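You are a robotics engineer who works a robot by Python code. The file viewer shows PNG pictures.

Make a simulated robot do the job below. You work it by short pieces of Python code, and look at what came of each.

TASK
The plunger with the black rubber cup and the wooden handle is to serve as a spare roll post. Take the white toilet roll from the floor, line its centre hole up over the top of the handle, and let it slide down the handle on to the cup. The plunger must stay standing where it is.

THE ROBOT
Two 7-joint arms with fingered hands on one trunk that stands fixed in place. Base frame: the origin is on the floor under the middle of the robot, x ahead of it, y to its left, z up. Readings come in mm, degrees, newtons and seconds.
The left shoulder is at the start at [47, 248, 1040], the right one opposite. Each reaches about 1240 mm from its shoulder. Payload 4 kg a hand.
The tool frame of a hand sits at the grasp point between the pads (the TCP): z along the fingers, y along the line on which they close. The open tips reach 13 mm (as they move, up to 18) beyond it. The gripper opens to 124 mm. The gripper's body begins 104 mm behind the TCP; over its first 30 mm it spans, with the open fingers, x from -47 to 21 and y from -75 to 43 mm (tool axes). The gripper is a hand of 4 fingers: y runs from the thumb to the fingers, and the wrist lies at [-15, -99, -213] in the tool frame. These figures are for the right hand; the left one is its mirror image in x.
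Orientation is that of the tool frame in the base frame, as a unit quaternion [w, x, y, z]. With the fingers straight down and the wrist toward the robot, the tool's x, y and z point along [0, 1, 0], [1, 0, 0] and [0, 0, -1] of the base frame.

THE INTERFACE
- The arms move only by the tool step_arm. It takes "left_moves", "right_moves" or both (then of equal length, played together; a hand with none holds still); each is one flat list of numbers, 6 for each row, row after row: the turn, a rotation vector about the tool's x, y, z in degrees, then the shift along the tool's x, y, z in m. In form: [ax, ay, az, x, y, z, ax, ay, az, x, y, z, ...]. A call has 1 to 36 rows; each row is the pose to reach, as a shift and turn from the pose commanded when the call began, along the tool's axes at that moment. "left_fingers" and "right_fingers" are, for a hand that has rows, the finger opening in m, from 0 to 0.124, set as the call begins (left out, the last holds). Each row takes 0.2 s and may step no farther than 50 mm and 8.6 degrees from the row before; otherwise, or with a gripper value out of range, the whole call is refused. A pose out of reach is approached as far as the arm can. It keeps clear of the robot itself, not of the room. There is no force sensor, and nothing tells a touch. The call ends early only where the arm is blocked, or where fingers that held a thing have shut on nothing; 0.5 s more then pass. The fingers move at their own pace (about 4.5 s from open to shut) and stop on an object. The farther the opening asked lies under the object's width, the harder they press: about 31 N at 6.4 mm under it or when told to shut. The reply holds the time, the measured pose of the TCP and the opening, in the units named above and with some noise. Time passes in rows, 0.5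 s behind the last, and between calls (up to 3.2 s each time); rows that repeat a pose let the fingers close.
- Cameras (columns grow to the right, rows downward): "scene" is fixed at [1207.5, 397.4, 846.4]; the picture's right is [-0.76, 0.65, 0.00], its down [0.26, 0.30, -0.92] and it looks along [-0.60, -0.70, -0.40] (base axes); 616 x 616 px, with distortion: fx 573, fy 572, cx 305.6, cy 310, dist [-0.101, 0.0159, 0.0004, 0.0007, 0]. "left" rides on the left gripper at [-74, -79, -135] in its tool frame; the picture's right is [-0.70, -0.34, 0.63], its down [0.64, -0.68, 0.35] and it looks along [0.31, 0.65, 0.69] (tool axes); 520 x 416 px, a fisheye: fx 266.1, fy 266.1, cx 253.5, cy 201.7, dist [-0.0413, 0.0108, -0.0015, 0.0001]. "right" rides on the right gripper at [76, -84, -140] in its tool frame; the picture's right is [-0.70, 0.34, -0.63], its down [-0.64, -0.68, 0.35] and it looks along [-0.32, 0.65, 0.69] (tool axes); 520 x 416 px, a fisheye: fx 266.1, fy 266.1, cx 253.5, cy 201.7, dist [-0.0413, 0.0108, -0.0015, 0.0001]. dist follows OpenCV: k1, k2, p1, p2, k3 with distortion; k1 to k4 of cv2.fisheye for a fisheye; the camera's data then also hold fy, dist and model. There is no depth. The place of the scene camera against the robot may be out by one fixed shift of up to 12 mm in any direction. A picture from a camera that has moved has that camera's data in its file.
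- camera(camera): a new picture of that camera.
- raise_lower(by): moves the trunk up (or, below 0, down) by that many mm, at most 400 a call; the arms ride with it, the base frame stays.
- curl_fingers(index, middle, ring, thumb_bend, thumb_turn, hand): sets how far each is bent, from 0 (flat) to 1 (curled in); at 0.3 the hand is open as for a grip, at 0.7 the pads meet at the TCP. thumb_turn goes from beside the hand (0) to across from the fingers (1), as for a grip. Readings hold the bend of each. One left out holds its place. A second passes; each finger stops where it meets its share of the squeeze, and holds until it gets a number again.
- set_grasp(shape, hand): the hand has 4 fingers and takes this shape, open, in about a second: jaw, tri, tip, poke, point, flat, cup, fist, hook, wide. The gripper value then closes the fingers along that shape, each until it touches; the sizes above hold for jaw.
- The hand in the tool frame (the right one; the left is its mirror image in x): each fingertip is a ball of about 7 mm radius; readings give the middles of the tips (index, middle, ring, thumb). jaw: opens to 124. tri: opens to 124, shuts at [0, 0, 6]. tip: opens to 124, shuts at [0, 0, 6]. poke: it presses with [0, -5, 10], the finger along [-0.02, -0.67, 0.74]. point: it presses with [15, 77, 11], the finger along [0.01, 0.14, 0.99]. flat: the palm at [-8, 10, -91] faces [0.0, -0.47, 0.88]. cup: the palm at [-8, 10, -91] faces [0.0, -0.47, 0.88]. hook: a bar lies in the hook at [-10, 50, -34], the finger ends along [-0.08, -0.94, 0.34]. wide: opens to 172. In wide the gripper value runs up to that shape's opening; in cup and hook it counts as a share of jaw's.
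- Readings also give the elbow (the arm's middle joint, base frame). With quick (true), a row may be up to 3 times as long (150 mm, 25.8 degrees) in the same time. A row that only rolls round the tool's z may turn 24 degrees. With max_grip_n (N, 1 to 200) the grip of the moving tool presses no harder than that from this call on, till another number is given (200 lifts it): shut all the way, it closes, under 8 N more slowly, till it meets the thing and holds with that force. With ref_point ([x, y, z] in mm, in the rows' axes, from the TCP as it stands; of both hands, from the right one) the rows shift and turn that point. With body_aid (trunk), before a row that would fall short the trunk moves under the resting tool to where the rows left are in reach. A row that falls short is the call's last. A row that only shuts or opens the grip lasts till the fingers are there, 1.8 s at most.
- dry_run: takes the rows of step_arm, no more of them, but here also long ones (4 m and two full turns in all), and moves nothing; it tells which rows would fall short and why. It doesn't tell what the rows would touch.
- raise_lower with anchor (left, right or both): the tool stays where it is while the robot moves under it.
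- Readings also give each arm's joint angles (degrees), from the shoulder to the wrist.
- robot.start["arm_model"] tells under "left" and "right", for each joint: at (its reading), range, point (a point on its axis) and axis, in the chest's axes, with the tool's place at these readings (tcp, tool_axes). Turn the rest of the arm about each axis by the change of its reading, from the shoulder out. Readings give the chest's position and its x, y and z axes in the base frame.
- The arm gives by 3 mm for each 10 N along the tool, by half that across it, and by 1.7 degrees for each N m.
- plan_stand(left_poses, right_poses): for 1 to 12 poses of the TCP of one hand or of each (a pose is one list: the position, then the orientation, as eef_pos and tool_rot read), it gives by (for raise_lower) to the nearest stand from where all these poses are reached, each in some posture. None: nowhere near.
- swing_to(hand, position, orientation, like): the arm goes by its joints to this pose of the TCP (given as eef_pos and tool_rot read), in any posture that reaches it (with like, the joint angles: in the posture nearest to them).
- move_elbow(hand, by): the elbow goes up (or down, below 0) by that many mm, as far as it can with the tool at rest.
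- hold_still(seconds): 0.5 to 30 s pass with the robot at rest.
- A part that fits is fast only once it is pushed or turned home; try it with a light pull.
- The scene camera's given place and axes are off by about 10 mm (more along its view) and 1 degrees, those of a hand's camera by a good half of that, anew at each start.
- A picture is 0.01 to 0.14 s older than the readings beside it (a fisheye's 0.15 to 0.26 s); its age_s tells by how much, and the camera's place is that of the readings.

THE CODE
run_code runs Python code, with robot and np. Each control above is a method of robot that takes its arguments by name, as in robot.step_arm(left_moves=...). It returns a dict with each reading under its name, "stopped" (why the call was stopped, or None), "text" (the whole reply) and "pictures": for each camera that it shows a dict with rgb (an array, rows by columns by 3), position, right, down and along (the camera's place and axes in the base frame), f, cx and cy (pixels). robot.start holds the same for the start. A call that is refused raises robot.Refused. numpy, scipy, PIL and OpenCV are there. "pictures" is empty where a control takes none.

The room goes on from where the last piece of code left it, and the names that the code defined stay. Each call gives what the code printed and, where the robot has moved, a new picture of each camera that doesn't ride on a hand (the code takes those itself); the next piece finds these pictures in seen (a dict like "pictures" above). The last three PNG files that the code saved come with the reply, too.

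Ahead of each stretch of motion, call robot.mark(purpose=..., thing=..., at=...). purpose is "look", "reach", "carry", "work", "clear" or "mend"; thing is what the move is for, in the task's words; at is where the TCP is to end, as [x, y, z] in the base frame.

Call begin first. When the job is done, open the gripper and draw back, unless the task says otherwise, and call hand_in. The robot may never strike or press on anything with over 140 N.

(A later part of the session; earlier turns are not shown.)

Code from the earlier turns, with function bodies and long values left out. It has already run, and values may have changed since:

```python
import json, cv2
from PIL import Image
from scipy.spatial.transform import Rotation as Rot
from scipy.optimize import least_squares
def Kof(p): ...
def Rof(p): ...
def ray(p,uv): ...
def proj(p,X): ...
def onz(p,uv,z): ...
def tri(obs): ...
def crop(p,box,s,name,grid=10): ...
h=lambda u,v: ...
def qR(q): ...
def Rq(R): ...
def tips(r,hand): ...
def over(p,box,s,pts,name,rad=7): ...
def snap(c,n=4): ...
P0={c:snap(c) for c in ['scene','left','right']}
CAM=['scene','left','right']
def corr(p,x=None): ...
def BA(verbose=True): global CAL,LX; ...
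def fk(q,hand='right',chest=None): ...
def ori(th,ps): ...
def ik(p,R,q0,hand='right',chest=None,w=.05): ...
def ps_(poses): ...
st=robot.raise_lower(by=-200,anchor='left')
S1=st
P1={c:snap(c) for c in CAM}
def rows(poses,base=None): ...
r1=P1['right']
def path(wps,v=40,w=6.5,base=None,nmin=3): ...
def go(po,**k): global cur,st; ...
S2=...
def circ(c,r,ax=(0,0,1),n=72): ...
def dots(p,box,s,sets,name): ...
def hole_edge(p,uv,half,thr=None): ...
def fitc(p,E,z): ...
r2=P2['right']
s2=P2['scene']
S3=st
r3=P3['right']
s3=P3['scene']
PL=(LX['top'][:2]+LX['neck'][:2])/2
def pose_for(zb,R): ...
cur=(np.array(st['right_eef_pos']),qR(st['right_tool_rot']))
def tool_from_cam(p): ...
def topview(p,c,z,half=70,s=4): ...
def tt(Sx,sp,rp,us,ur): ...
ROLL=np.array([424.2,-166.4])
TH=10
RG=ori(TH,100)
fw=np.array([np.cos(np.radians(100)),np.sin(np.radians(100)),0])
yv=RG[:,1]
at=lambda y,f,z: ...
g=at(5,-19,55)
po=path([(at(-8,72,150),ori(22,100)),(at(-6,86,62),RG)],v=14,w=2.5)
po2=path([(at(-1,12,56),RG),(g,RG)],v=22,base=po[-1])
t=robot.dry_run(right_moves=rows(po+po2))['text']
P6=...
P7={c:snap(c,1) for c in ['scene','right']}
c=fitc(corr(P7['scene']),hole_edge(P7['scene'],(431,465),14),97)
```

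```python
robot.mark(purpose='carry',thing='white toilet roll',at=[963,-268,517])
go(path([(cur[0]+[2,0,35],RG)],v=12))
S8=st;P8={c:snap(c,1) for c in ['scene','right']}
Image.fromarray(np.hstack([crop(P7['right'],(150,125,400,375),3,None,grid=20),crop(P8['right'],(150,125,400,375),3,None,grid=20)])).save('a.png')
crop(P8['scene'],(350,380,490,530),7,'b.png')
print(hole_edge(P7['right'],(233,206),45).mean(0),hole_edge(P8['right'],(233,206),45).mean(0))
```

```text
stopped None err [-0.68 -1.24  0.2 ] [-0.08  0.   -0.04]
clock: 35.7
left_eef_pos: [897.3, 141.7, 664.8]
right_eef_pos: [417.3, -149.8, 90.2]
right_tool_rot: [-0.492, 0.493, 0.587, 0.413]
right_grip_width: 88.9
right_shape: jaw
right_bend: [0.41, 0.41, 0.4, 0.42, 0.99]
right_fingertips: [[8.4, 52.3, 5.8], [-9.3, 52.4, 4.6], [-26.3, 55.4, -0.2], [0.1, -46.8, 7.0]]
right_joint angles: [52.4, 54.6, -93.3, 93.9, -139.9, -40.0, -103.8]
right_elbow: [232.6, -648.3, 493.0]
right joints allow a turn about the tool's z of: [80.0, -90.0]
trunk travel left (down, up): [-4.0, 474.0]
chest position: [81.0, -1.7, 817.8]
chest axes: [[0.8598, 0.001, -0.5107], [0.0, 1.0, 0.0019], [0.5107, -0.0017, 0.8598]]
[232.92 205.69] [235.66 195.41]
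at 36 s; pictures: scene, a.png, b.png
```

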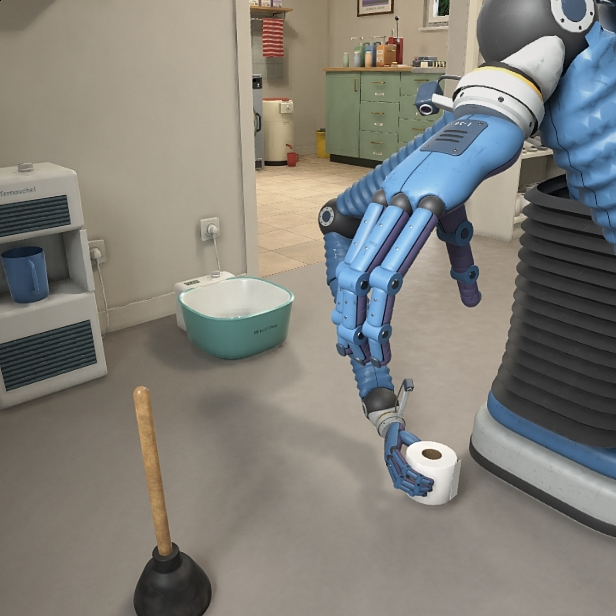

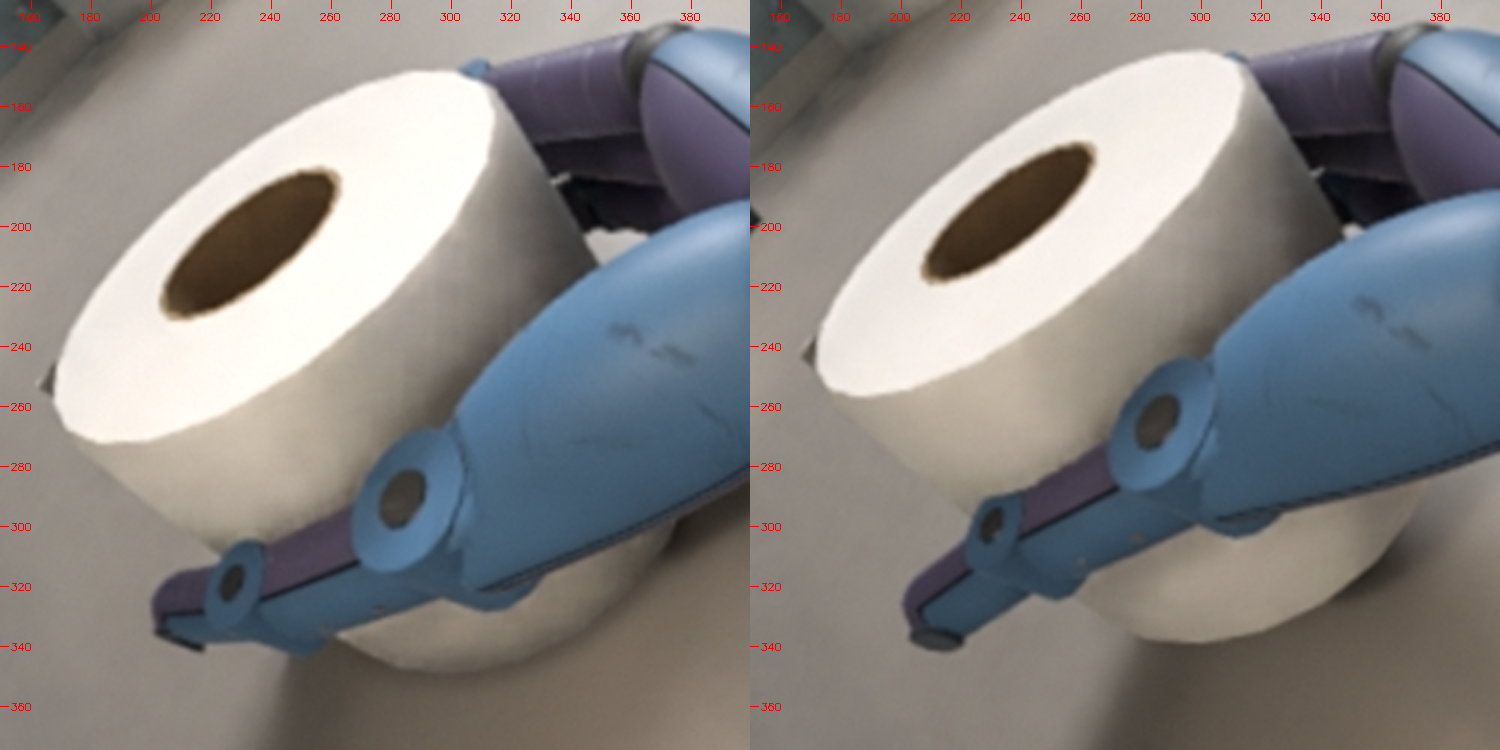

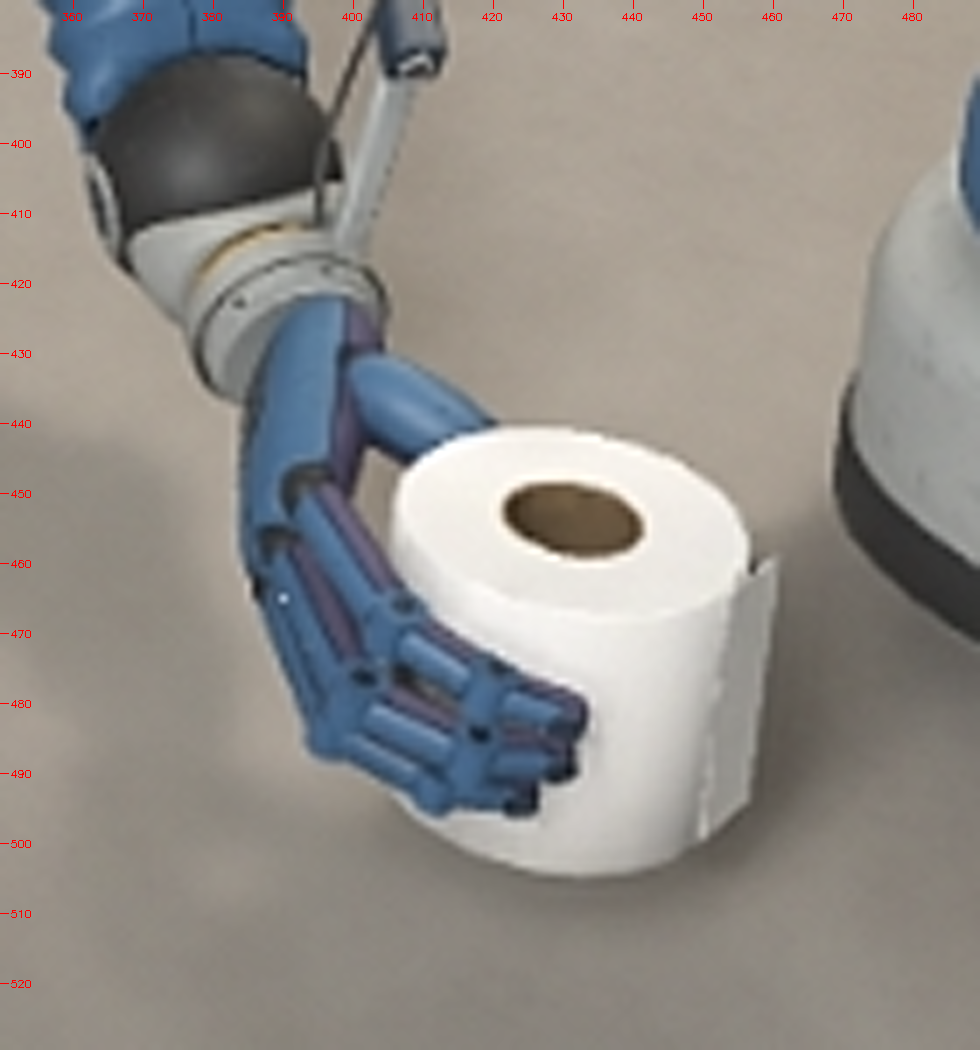

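```python
for i in range(4):
    p=snap('right',1); print(hole_edge(p,(235,196),45).mean(0))
P8={'right':p,'scene':snap('scene',2)}
from scipy.ndimage import map_coordinates,gaussian_filter
H=97.
def model(x,a,r,h):
    # x: top centre(3), tilt rotvec xy (deg), squash sxx, syy, sxy
    Rm=Rot.from_rotvec(np.radians([x[3],x[4],0])).as_matrix()
    M=np.array([[1+x[5],x[7]],[x[7],1+x[6]]]); xy=(np.c_[np.cos(a),np.sin(a)]*np.reshape(r,(-1,1)))@M
    return x[:3]+np.c_[xy,-np.broadcast_to(h,len(a))]@Rm.T
def samples(p,x):
    a=np.radians(np.arange(0,360,6.)); out=[]
    Rm=Rot.from_rotvec(np.radians([x[3],x[4],0])).as_matrix();M=np.array([[1+x[5],x[7]],[x[7],1+x[6]]])
    c=np.linalg.solve(M,(Rm.T@(p['position']-x[:3]))[:2]); a0=np.arctan2(c[1],c[0]); da=np.arccos(50.6/np.linalg.norm(c))
    for t in a: out.append((t,20.3,0,0)); out.append((t,50.6,0,1))
    for t in np.linspace(a0-da*.9,a0+da*.9,30): out.append((t,50.6,H,2))
    for s in (-1,1):
        for hh in np.linspace(8,90,16): out.append((a0+s*da,50.6,hh,3))
    return np.array(out)
def fit_roll(pics,x0,its=(8,5,3,2.5),show=None):
    x=np.array(x0,float)
    for rng in its:
        obs=[]
        for p in pics:
            rg=rng*(1 if p['name']=='right' else .45)
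            sm=samples(p,x); U=proj(p,model(x,sm[:,0],sm[:,1],sm[:,2])); side=sm[:,3]==3
            U2=proj(p,model(x,sm[:,0]+.01*~side,sm[:,1],sm[:,2]+side)); T=U2-U;T/=np.linalg.norm(T,axis=1)[:,None];N=np.c_[-T[:,1],T[:,0]]
            ctr=np.where((sm[:,3]<2)[:,None],proj(p,x[:3]),proj(p,model(x,sm[:,0],0*sm[:,1],np.minimum(sm[:,2],80)))); N*=np.sign(((U-ctr)*N).sum(1))[:,None]
            im=p['rgb'].astype(float); G=gaussian_filter(im.mean(2),.6)
            hand=((im[...,2]-im[...,1]>2)&(im.mean(2)<200)).astype(np.uint8); hand=cv2.dilate(cv2.morphologyEx(hand,cv2.MORPH_OPEN,np.ones((2,2))),np.ones((7,7) if p['name']=='right' else (5,5)))
            ts=np.arange(-rg-.5,rg+.51,.1); keep=[];Q=[]
            for i in range(len(U)):
                L=U[i]+ts[:,None]*N[i]; gr=np.gradient(map_coordinates(G,[L[:,1],L[:,0]],order=3,prefilter=False),.1)*(1 if sm[i,3]==0 else -1)
                j=gr.argmax()
                if 0<j<len(ts)-1 and gr[j]>4 and not hand[int(round(L[j,1])),int(round(L[j,0]))]: keep.append(i);Q.append(L[j])
            obs.append((p,sm[keep],np.array(Q),N[keep]))
        def f(x): return np.concatenate([((proj(p,model(x,s[:,0],s[:,1],s[:,2]))-Q)*N).sum(1)/(1. if p['name']=='right' else .4) for p,s,Q,N in obs])
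        o=least_squares(f,x,loss='soft_l1',x_scale=[1,1,1,1,1,.02,.02,.02]);x=o.x
    w,V=np.linalg.eigh([[1+x[5],x[7]],[x[7],1+x[6]]])
    print('top',x[:3],'tilt',x[3:5],'scales',w,'dir',np.degrees(np.arctan2(V[1,0],V[0,0])).round(),'rms',o.fun.std().round(2),'bottom',model(x,np.zeros(1),0,H)[0])
    if show:
        ims=[]
        for p,s,Q,N in obs:
            sm=samples(p,x);X=model(x,sm[:,0],sm[:,1],sm[:,2]);U=proj(p,X);c=(U.max(0)+U.min(0))/2;hf=int(np.ptp(U,axis=0).max()*.6)
            box=(max(0,int(c[0]-hf)),max(0,int(c[1]-hf)));box=box+(box[0]+2*hf,box[1]+2*hf);sc_=700/(2*hf)
            im=dots(p,box,sc_,[X],None)
            for q in Q: cv2.circle(im,(int((q[0]-box[0]+.5)*sc_),int((q[1]-box[1]+.5)*sc_)),1,(255,0,0),-1)
            ims.append(cv2.resize(im,(700,700)))
        Image.fromarray(np.hstack(ims)).save(show)
    return x
print('check on the free-standing roll')
x6=fit_roll([corr(P6['right']),corr(P6['scene'])],[424.3,-165.5,97,0,0,0,0,0],show='a.png')
fit_roll([corr(P6['right'])],x6,its=(3,2.5))
print('in hand')
x8=fit_roll([corr(P8['right']),corr(P8['scene'])],[432,-163,132,0,2,-.1,0,-.04],show='b.png')
fit_roll([corr(P8['right'])],x8,its=(3,2.5))
```

```text
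[235.66 195.43]
[235.64 195.47]
[235.55 195.51]
[235.69 195.38]
check on the free-standing roll
top [ 425.44 -167.94   95.63] tilt [-0.31 -0.32] scales [0.99 1.02] dir 161.0 rms 1.54 bottom [ 425.99 -168.46   -1.37]
top [ 427.69 -165.82   94.28] tilt [-0.27 -0.01] scales [1.03 1.04] dir 145.0 rms 0.53 bottom [ 427.71 -166.27   -2.72]
in hand
top [ 433.31 -164.67  130.97] tilt [-0.66  0.92] scales [0.82 1.01] dir -155.0 rms 1.27 bottom [ 431.75 -165.78   33.99]
top [ 437.51 -160.25  128.61] tilt [-0.97  1.62] scales [0.89 1.05] dir -158.0 rms 0.45 bottom [ 434.77 -161.89   31.66]
at 36 s; pictures: a.png, b.png
```

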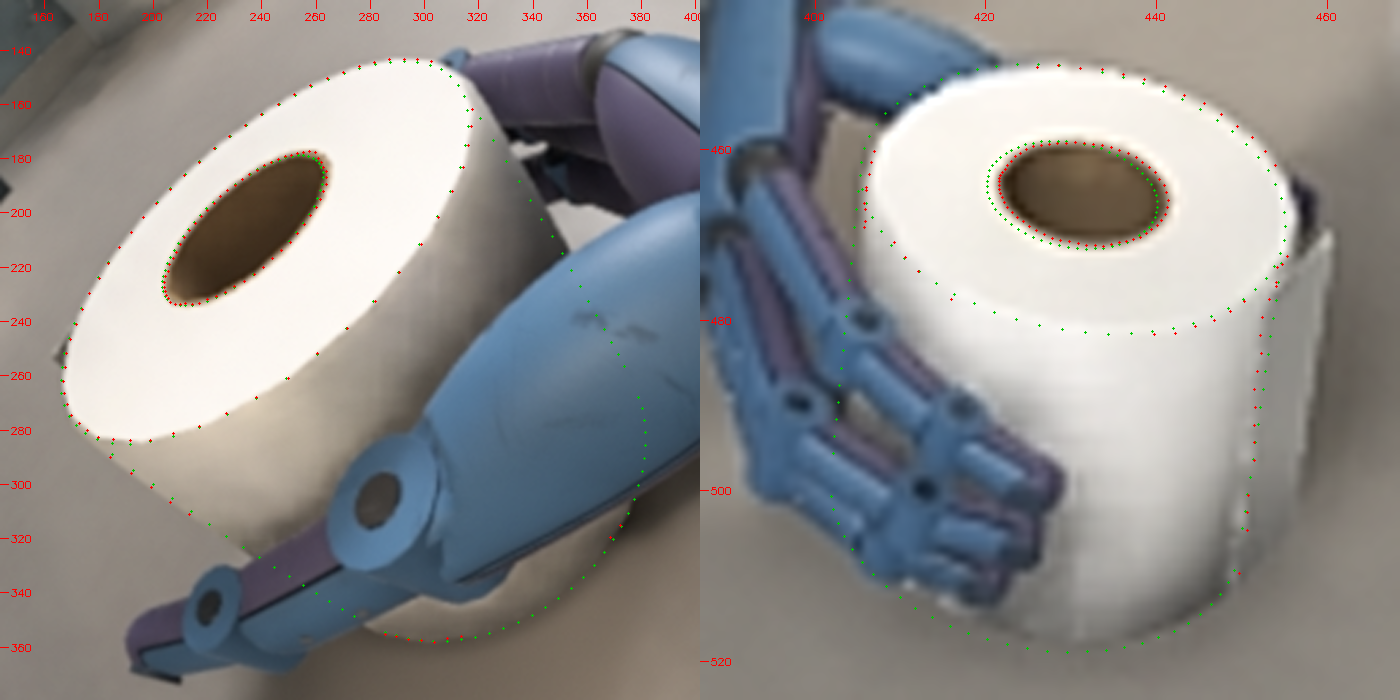

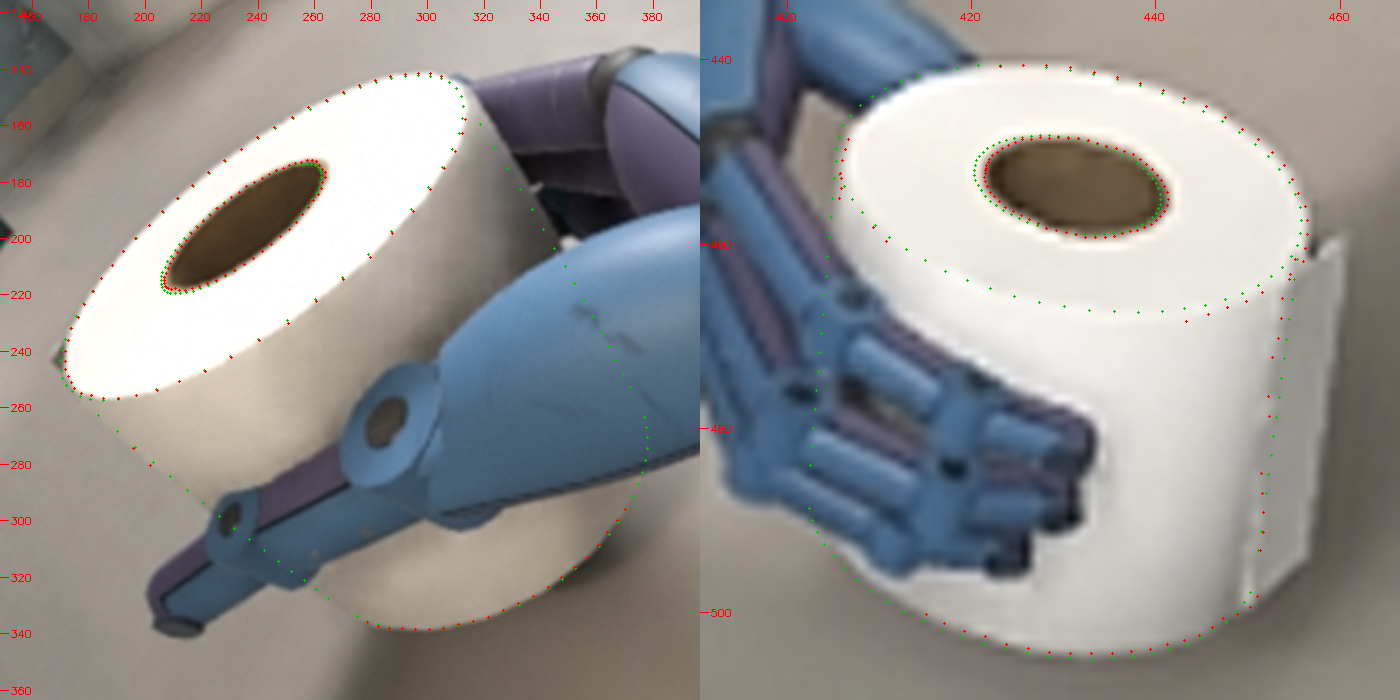

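```python
p8,R8=tool_from_cam(P8['right'])
A8=Rot.from_rotvec(np.radians([-.45,1.1,0])).apply([0,0,1.])
top_t=R8.T@(np.array([433,-163.8,131.5])-p8); ax_t=R8.T@A8
def level(R):
    a=R@ax_t; v=np.cross(a,[0,0,1.]); return Rot.from_rotvec(v/np.linalg.norm(v)*np.arcsin(np.linalg.norm(v))).as_matrix()@R
ok={}
for ps2 in (45,50,55,60,65):
    R2=level(ori(TH,ps2)); e=pose_for(457,R2)
    po=path([(cur[0]+[22,-3,70],ori(TH,99)),(e[0]+[-150,35,-10],level(ori(TH,ps2+9))),e],v=32)
    lo=pose_for(135,R2); f2=np.r_[R2[:2,2],0]/np.linalg.norm(R2[:2,2])
    t=robot.dry_run(right_moves=rows(po+[pose_for(z,R2) for z in (400,330,260,200)]+[lo,(lo[0]-f2*150+[0,0,60],R2)]))['text'].split('\n')[0]
    print(ps2,len(po),t)
    if t.startswith('every'): ok[ps2]=(po,R2,e)
if 55 in ok:
    po,R2,e=ok[55]
    robot.mark(purpose='carry',thing='white toilet roll',at=[float(v) for v in e[0]])
    go(po); S9=st
    P9={c:snap(c,2) for c in CAM}
    Image.fromarray(P9['right']['rgb']).resize((1040,832),Image.LANCZOS).save('a.png')
    p9,R9=tool_from_cam(P9['right']);T=p9+R9@top_t;A=R9@ax_t;print(T,A,hole_edge(P9['right'],(235,196),45).mean(0))
    dots(corr(P9['scene']),(60,240,220,420),6,[circ(T,20,A),circ(T,50,A),circ(T-97*A,50,A),[LX['top']],[T-h*A for h in range(0,160,5)]],'b.png')
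    Image.fromarray(P9['left']['rgb']).resize((1040,832),Image.LANCZOS).save('c.png')
```

```text
45 27 every row is in reach
50 26 every row is in reach
55 26 every row is in reach
60 26 every row is in reach
65 26 every row is in reach
stopped None err [-1.16 -0.7   3.36] [ 0.11  0.13 -0.07]
clock: 41.4
left_eef_pos: [897.4, 141.8, 664.8]
right_eef_pos: [959.7, -269.7, 516.2]
right_tool_rot: [-0.291, 0.676, 0.358, 0.575]
right_grip_width: 87.5
right_shape: jaw
right_bend: [0.43, 0.42, 0.41, 0.42, 1.0]
right_fingertips: [[8.4, 48.8, 4.3], [-9.4, 50.5, 4.5], [-25.8, 52.5, -0.3], [-1.0, -50.3, 5.6]]
right_joint angles: [102.2, 58.2, -95.0, 99.1, -34.6, -27.8, -159.8]
right_elbow: [396.8, -671.1, 702.2]
right joints allow a turn about the tool's z of: [60.0, -140.0]
trunk travel left (down, up): [-4.0, 474.0]
chest position: [81.4, -1.2, 819.6]
chest axes: [[0.8591, 0.0012, -0.5118], [0.0, 1.0, 0.0022], [0.5118, -0.0019, 0.8591]]
[ 960.73 -290.57  555.67] [ 0. -0.  1.] [234.02 199.23]
at 41 s; pictures: scene, a.png, b.png, c.png
```

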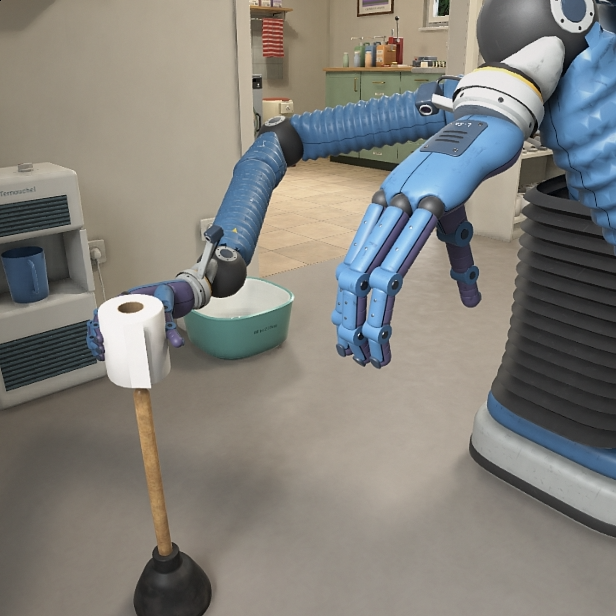

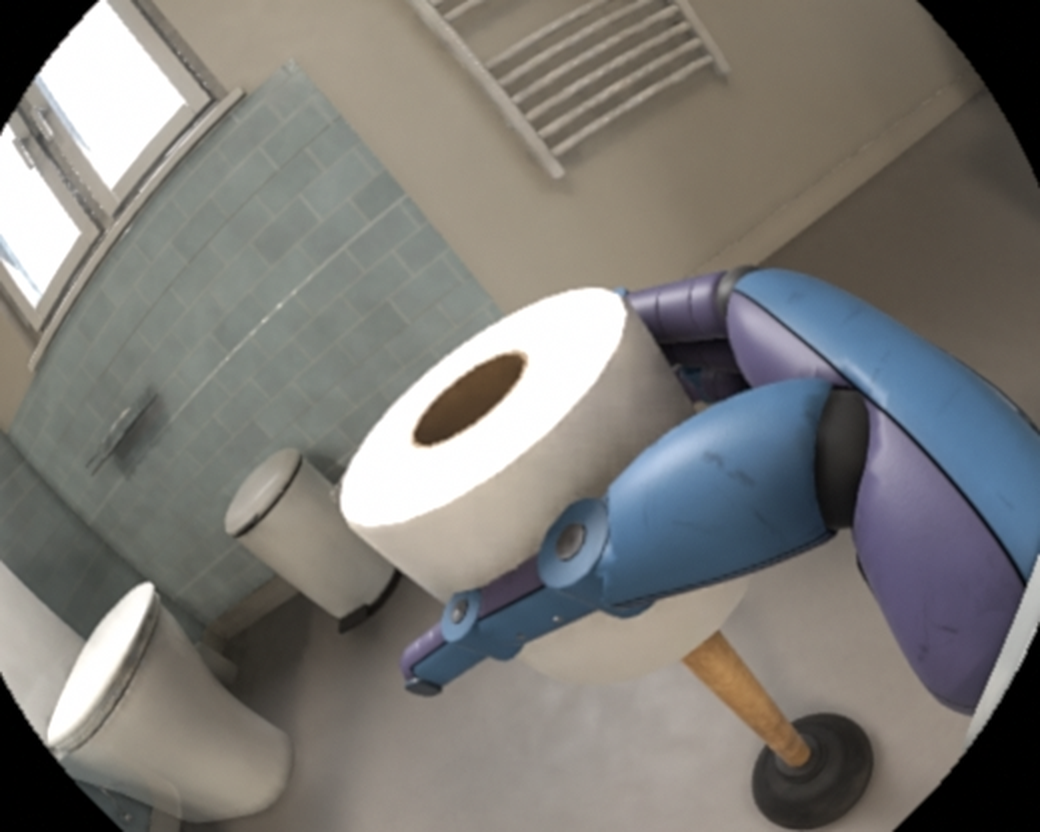

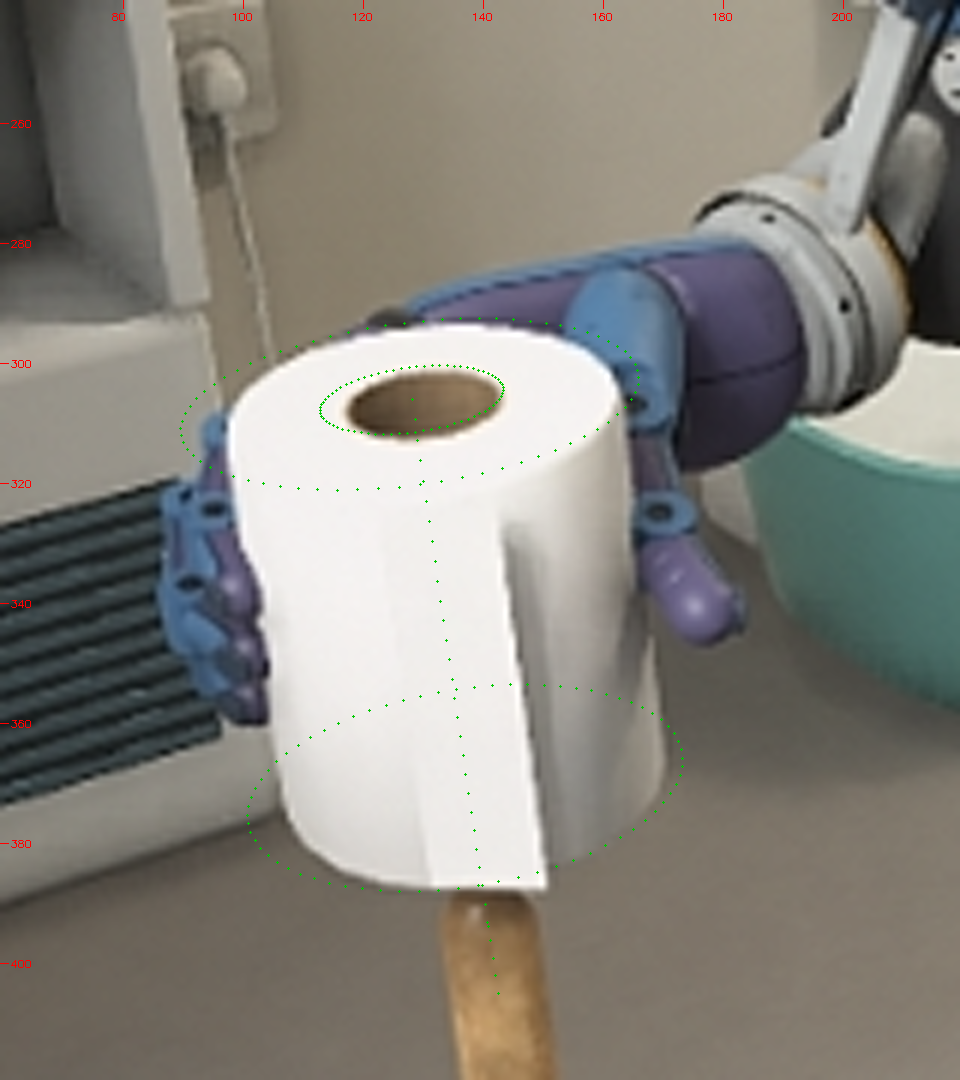

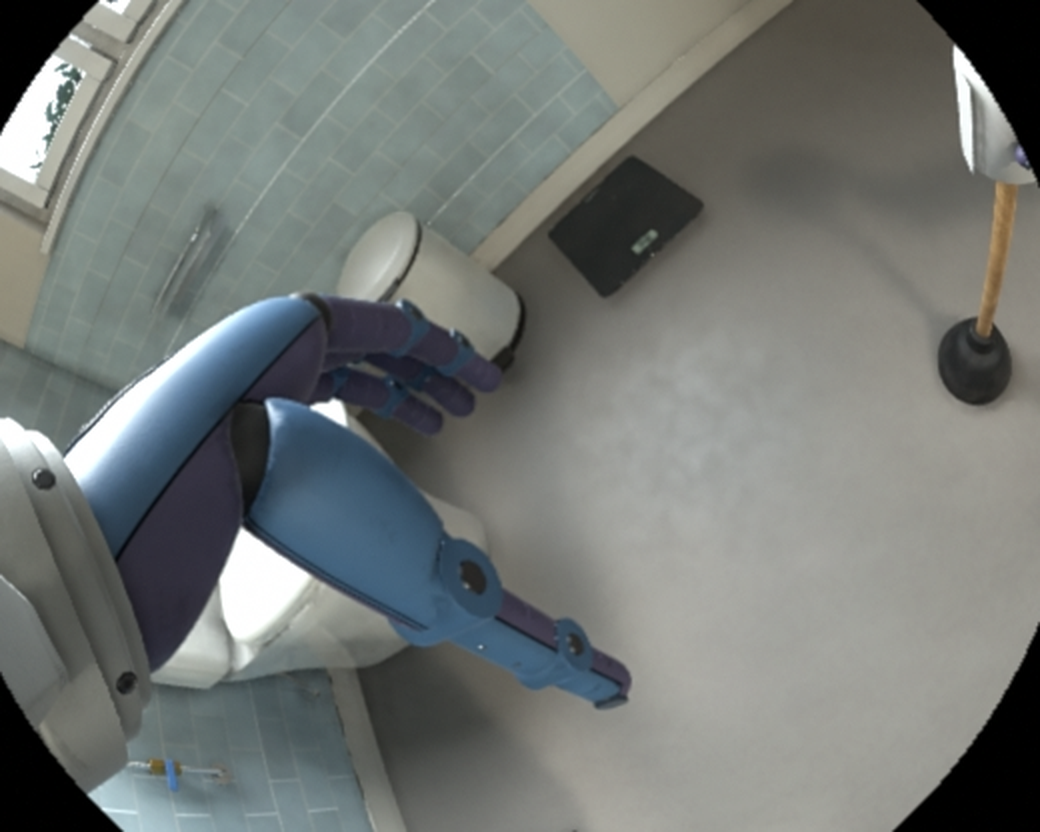

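```python
P9={c:snap(c,2) for c in ['scene','right']}
def handle_fit(pz,x0=None):
    # pz: list of (picture, heights); returns xy at z=420 and z=120
    obs=[]
    for p,zs in pz:
        im=p['rgb'].astype(float); G=gaussian_filter(im[...,0]-im[...,2],.6)
        d=PL-p['position'][:2]; n=np.array([-d[1],d[0],0])/np.linalg.norm(d); ts=np.arange(-25,25.01,.2); oo=[]
        for z in zs:
            L=proj(p,np.r_[PL,z]+ts[:,None]*n); v=map_coordinates(G,[L[:,1],L[:,0]],order=1)
            pk=np.median(v[105:146]); a=np.where(v>(pk+v[:15].mean())/2)[0][0]; b=np.where(v>(pk+v[-15:].mean())/2)[0][-1]
            obs.append((n,z,(ts[a]+ts[b])/2)); oo.append((z,round((ts[a]+ts[b])/2,1),round(ts[b]-ts[a],1)))
        print(p['name'],n,np.array(oo).T)
    Aa=np.array([np.r_[n[:2]*(z-120)/300,n[:2]*(420-z)/300] for n,z,o in obs]); s=np.linalg.lstsq(Aa,[o for n,z,o in obs],rcond=None)[0]
    return PL+s[:2],PL+s[2:]
cr,cs=corr(P9['right']),corr(P9['scene'])
h420,h120=handle_fit([(cr,range(170,341,20)),(cs,range(140,411,30))]);print('handle',h420,h120)
x9=fit_roll([cr,cs],[958.5,-290,555,0,0,-.14,0,.035],show='a.png')
fit_roll([cr],x9,its=(3,2.5))
print(tool_from_cam(P9['right'])[0],cur[0],hole_edge(P9['right'],(235,196),45).mean(0))
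dots(cr,(160,130,450,416),3.5,[np.vstack([model(x9,np.zeros(1),0,h) for h in range(0,440,8)])],'b.png');
```

```text
right [-0.23  0.97  0.  ] [[170.  190.  210.  230.  250.  270.  290.  310.  330. ]
 [ -5.7  -6.   -5.8  -5.9  -5.8  -5.8  -5.8  -5.6  -5.5]
 [ 22.2  22.   21.6  21.8  22.   22.   22.   22.   22.2]]
scene [ 0.93 -0.36  0.  ] [[140.  170.  200.  230.  260.  290.  320.  350.  380.  410. ]
 [  0.3   0.8   0.6   0.4   0.5   0.4   0.3   0.5   0.5   0.4]
 [ 21.4  20.8  21.6  21.6  22.2  22.   22.2  22.6  22.6  22.4]]
handle [ 958.59 -294.99] [ 958.51 -295.54]
top [ 958.51 -290.21  554.24] tilt [-0.11  0.1 ] scales [0.84 0.99] dir 167.0 rms 1.09 bottom [ 958.34 -290.39  457.24]
top [ 964.52 -289.76  552.41] tilt [0.43 1.04] scales [0.92 1.03] dir 163.0 rms 0.59 bottom [ 962.76 -289.03  455.43]
[ 960.97 -270.52  514.57] [ 960.86 -269.    512.84] [234.08 199.12]
at 41 s; pictures: a.png, b.png
```

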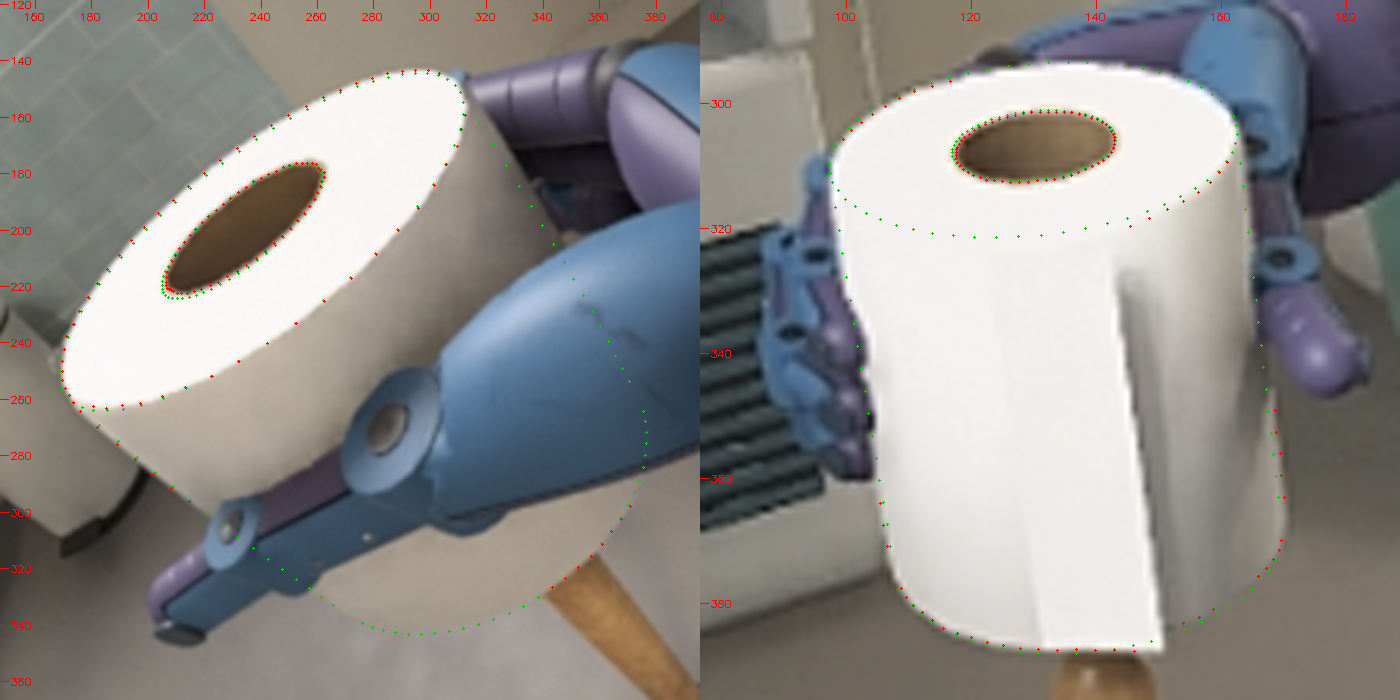

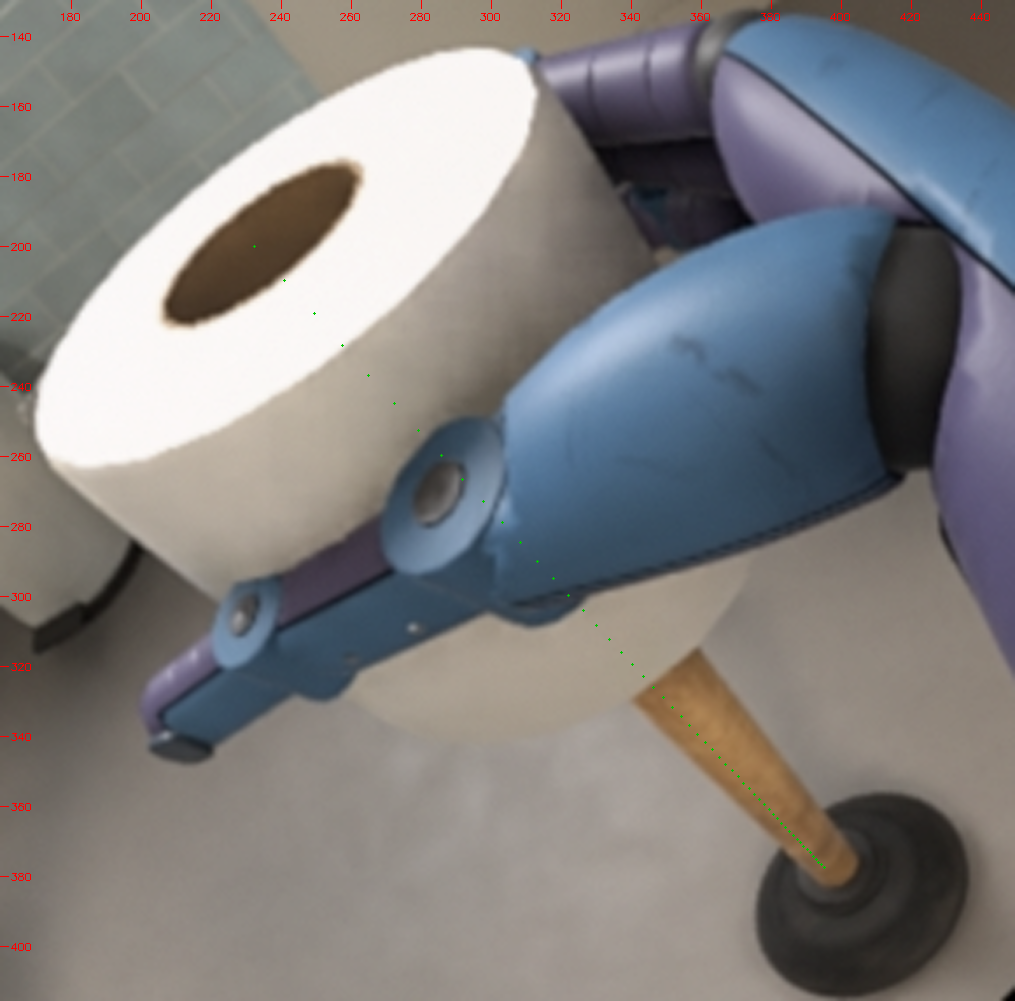

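```python
base9=cur[0].copy(); dxy=np.array([0.,-4.4]); ZB=457.-1.5
tz=lambda zb:np.r_[base9[:2]+dxy,base9[2]+zb-ZB]
po=[(tz(z),R2) for z in (450,442,433,424,415,406,399,395)]
po[0]=(po[0][0]-np.r_[dxy*.35,0],R2)
robot.mark(purpose='carry',thing='white toilet roll',at=[float(v) for v in tz(395)])
go(po)
P10={c:snap(c,1) for c in ['scene','right']}
cr,cs=corr(P10['right']),corr(P10['scene'])
print('handle',handle_fit([(cr,range(160,261,20)),(cs,range(140,351,30))]))
x10=fit_roll([cr,cs],x9+[0,-4,-62,0,0,0,0,0],show='a.png')
print(hole_edge(P10['right'],(235,196),45).mean(0))
dots(cr,(160,130,450,416),3.5,[np.vstack([model(x10,np.zeros(1),0,h) for h in range(0,380,8)])],'b.png');
```

```text
stopped None err [-0.56 -1.1  -0.14] [ 0.11  0.13 -0.07]
clock: 43.5
left_eef_pos: [897.4, 141.7, 664.8]
right_eef_pos: [960.3, -274.5, 452.2]
right_tool_rot: [-0.291, 0.676, 0.358, 0.575]
right_grip_width: 87.5
right_shape: jaw
right_bend: [0.42, 0.42, 0.41, 0.42, 0.99]
right_fingertips: [[8.4, 48.8, 4.3], [-9.4, 50.5, 4.5], [-26.2, 53.7, 0.5], [-0.7, -52.0, 4.5]]
right_joint angles: [95.2, 56.3, -91.8, 94.8, -44.2, -27.7, -153.5]
right_elbow: [398.1, -660.9, 662.4]
right joints allow a turn about the tool's z of: [60.0, -140.0]
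trunk travel left (down, up): [-4.0, 474.0]
chest position: [81.4, -1.2, 819.6]
chest axes: [[0.8592, 0.0011, -0.5117], [0.0, 1.0, 0.0021], [0.5117, -0.0018, 0.8592]]
right [-0.25  0.97  0.  ] [[160.  180.  200.  220.  240.  260. ]
 [ -4.9  -4.6  -4.6  -4.5  -4.5  -4.5]
 [ 22.2  20.8  21.2  21.   20.6  21. ]]
scene [ 0.93 -0.36  0.  ] [[140.  170.  200.  230.  260.  290.  320.  350. ]
 [  0.4   0.8   0.6   0.4   0.4   0.5   0.5   0.7]
 [ 21.2  20.8  21.6  21.6  22.   21.8  22.2  22.6]]
handle (array([ 959.43, -293.2 ]), array([ 958.94, -294.39]))
top [ 958.96 -292.75  493.76] tilt [-0.5   0.13] scales [0.83 1.01] dir 167.0 rms 1.21 bottom [ 958.74 -293.6   396.76]
[233.85 199.01]
at 43 s; pictures: scene, a.png, b.png
```

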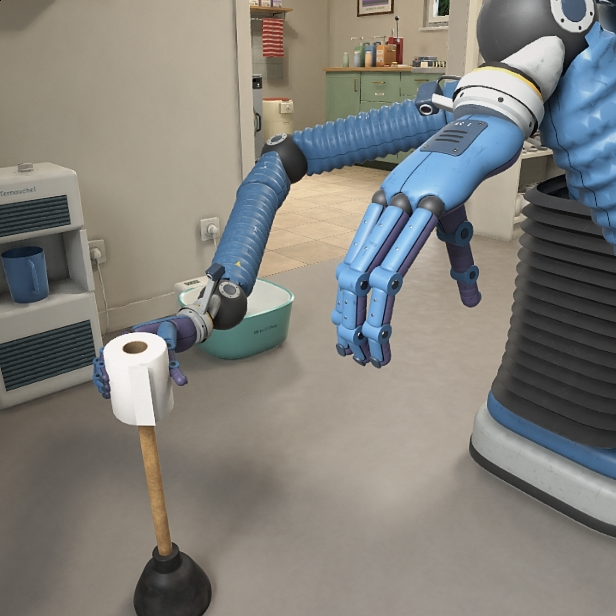

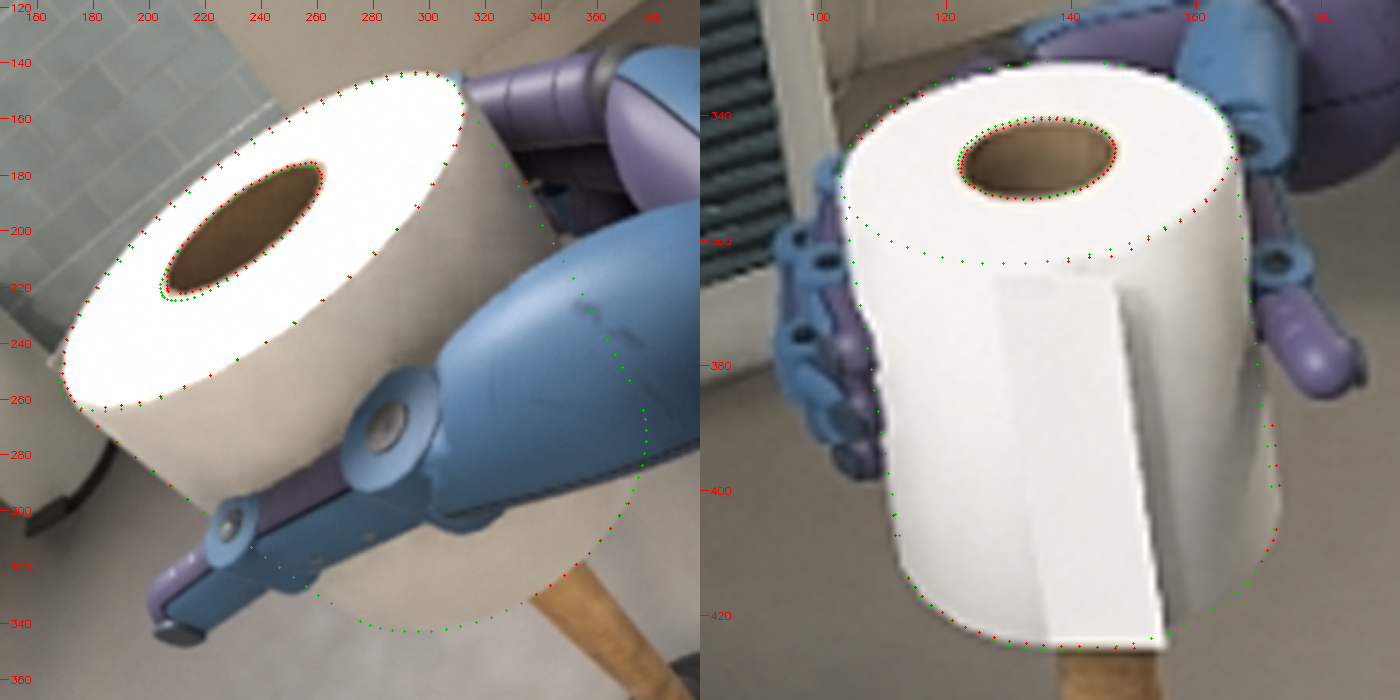

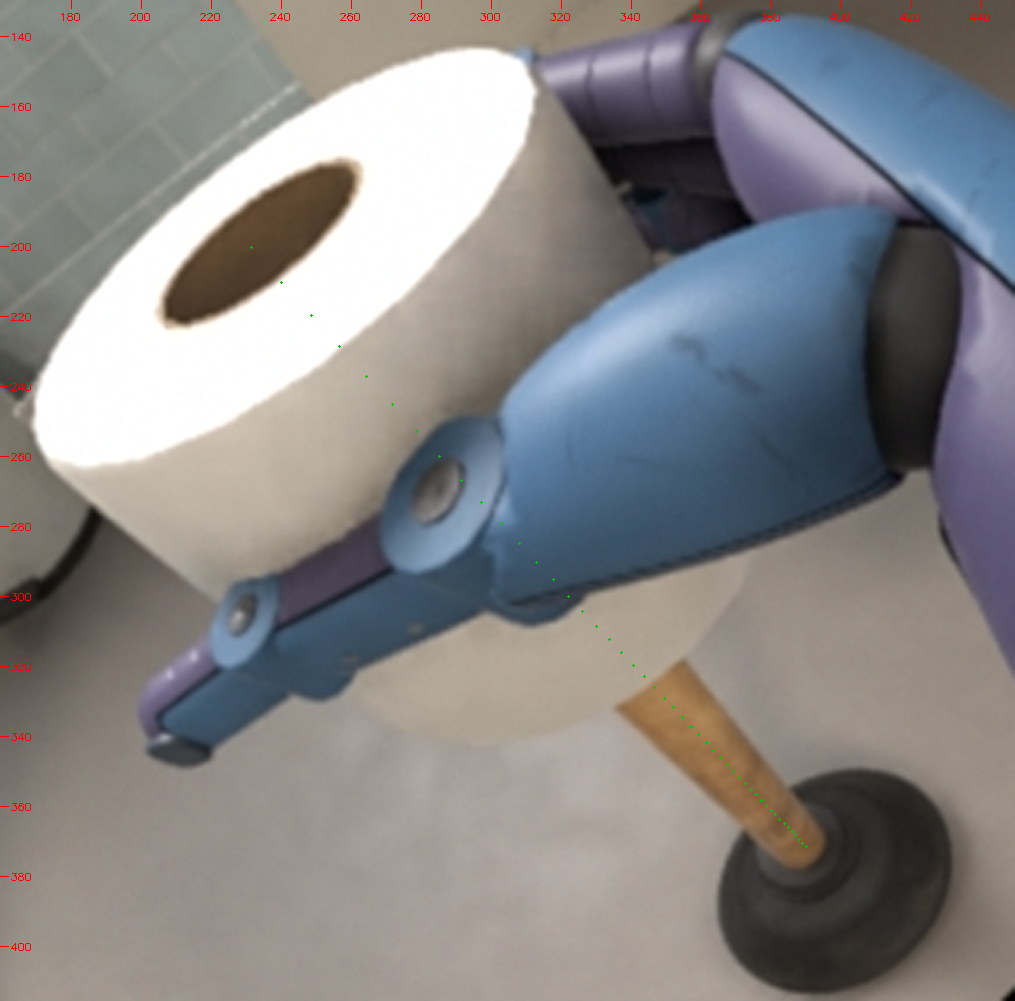

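```python
dxy=np.array([0.2,-4.2])
po=path([(tz(134),R2)],v=20)
t=robot.dry_run(right_moves=rows(po))['text'];print(len(po),t)
if t.startswith('every'):
    robot.mark(purpose='carry',thing='white toilet roll',at=[float(v) for v in tz(134)])
    go(po)
    P11={c:snap(c,1) for c in CAM}
    Image.fromarray(P11['right']['rgb']).resize((1040,832),Image.LANCZOS).save('a.png')
    Image.fromarray(np.hstack([crop(P0['scene'],(90,370,270,616),4,None,grid=20),crop(P11['scene'],(90,370,270,616),4,None,grid=20)])).save('b.png')
    crop(P11['left'],(430,70,520,220),7,'c.png')
```

```text
16 every row is in reach
right fingertips at the last pose, as now bent (base frame): [[1004.0, -296.0, 201.0], [1004.0, -299.0, 184.0], [1003.0, -307.0, 168.0], [921.0, -240.0, 190.0]]
stopped None err [-1.76 -0.6   2.46] [ 0.11  0.13 -0.07]
clock: 47.2
left_eef_pos: [897.3, 141.7, 664.9]
right_eef_pos: [959.3, -273.8, 193.8]
right_tool_rot: [-0.291, 0.676, 0.358, 0.575]
right_grip_width: 87.8
right_shape: jaw
right_bend: [0.42, 0.42, 0.41, 0.42, 0.99]
right_fingertips: [[8.1, 49.9, 4.9], [-9.4, 50.5, 4.5], [-26.2, 53.7, 0.5], [-0.7, -52.0, 4.5]]
right_joint angles: [78.7, 40.9, -90.6, 66.1, -83.0, -33.6, -118.8]
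right_elbow: [426.3, -557.8, 523.1]
right joints allow a turn about the tool's z of: [170.0, -80.0]
trunk travel left (down, up): [-4.0, 474.0]
chest position: [81.5, -0.8, 819.3]
chest axes: [[0.8589, 0.0009, -0.5122], [0.0, 1.0, 0.0017], [0.5122, -0.0014, 0.8589]]
at 47 s; pictures: scene, a.png, b.png, c.png
```

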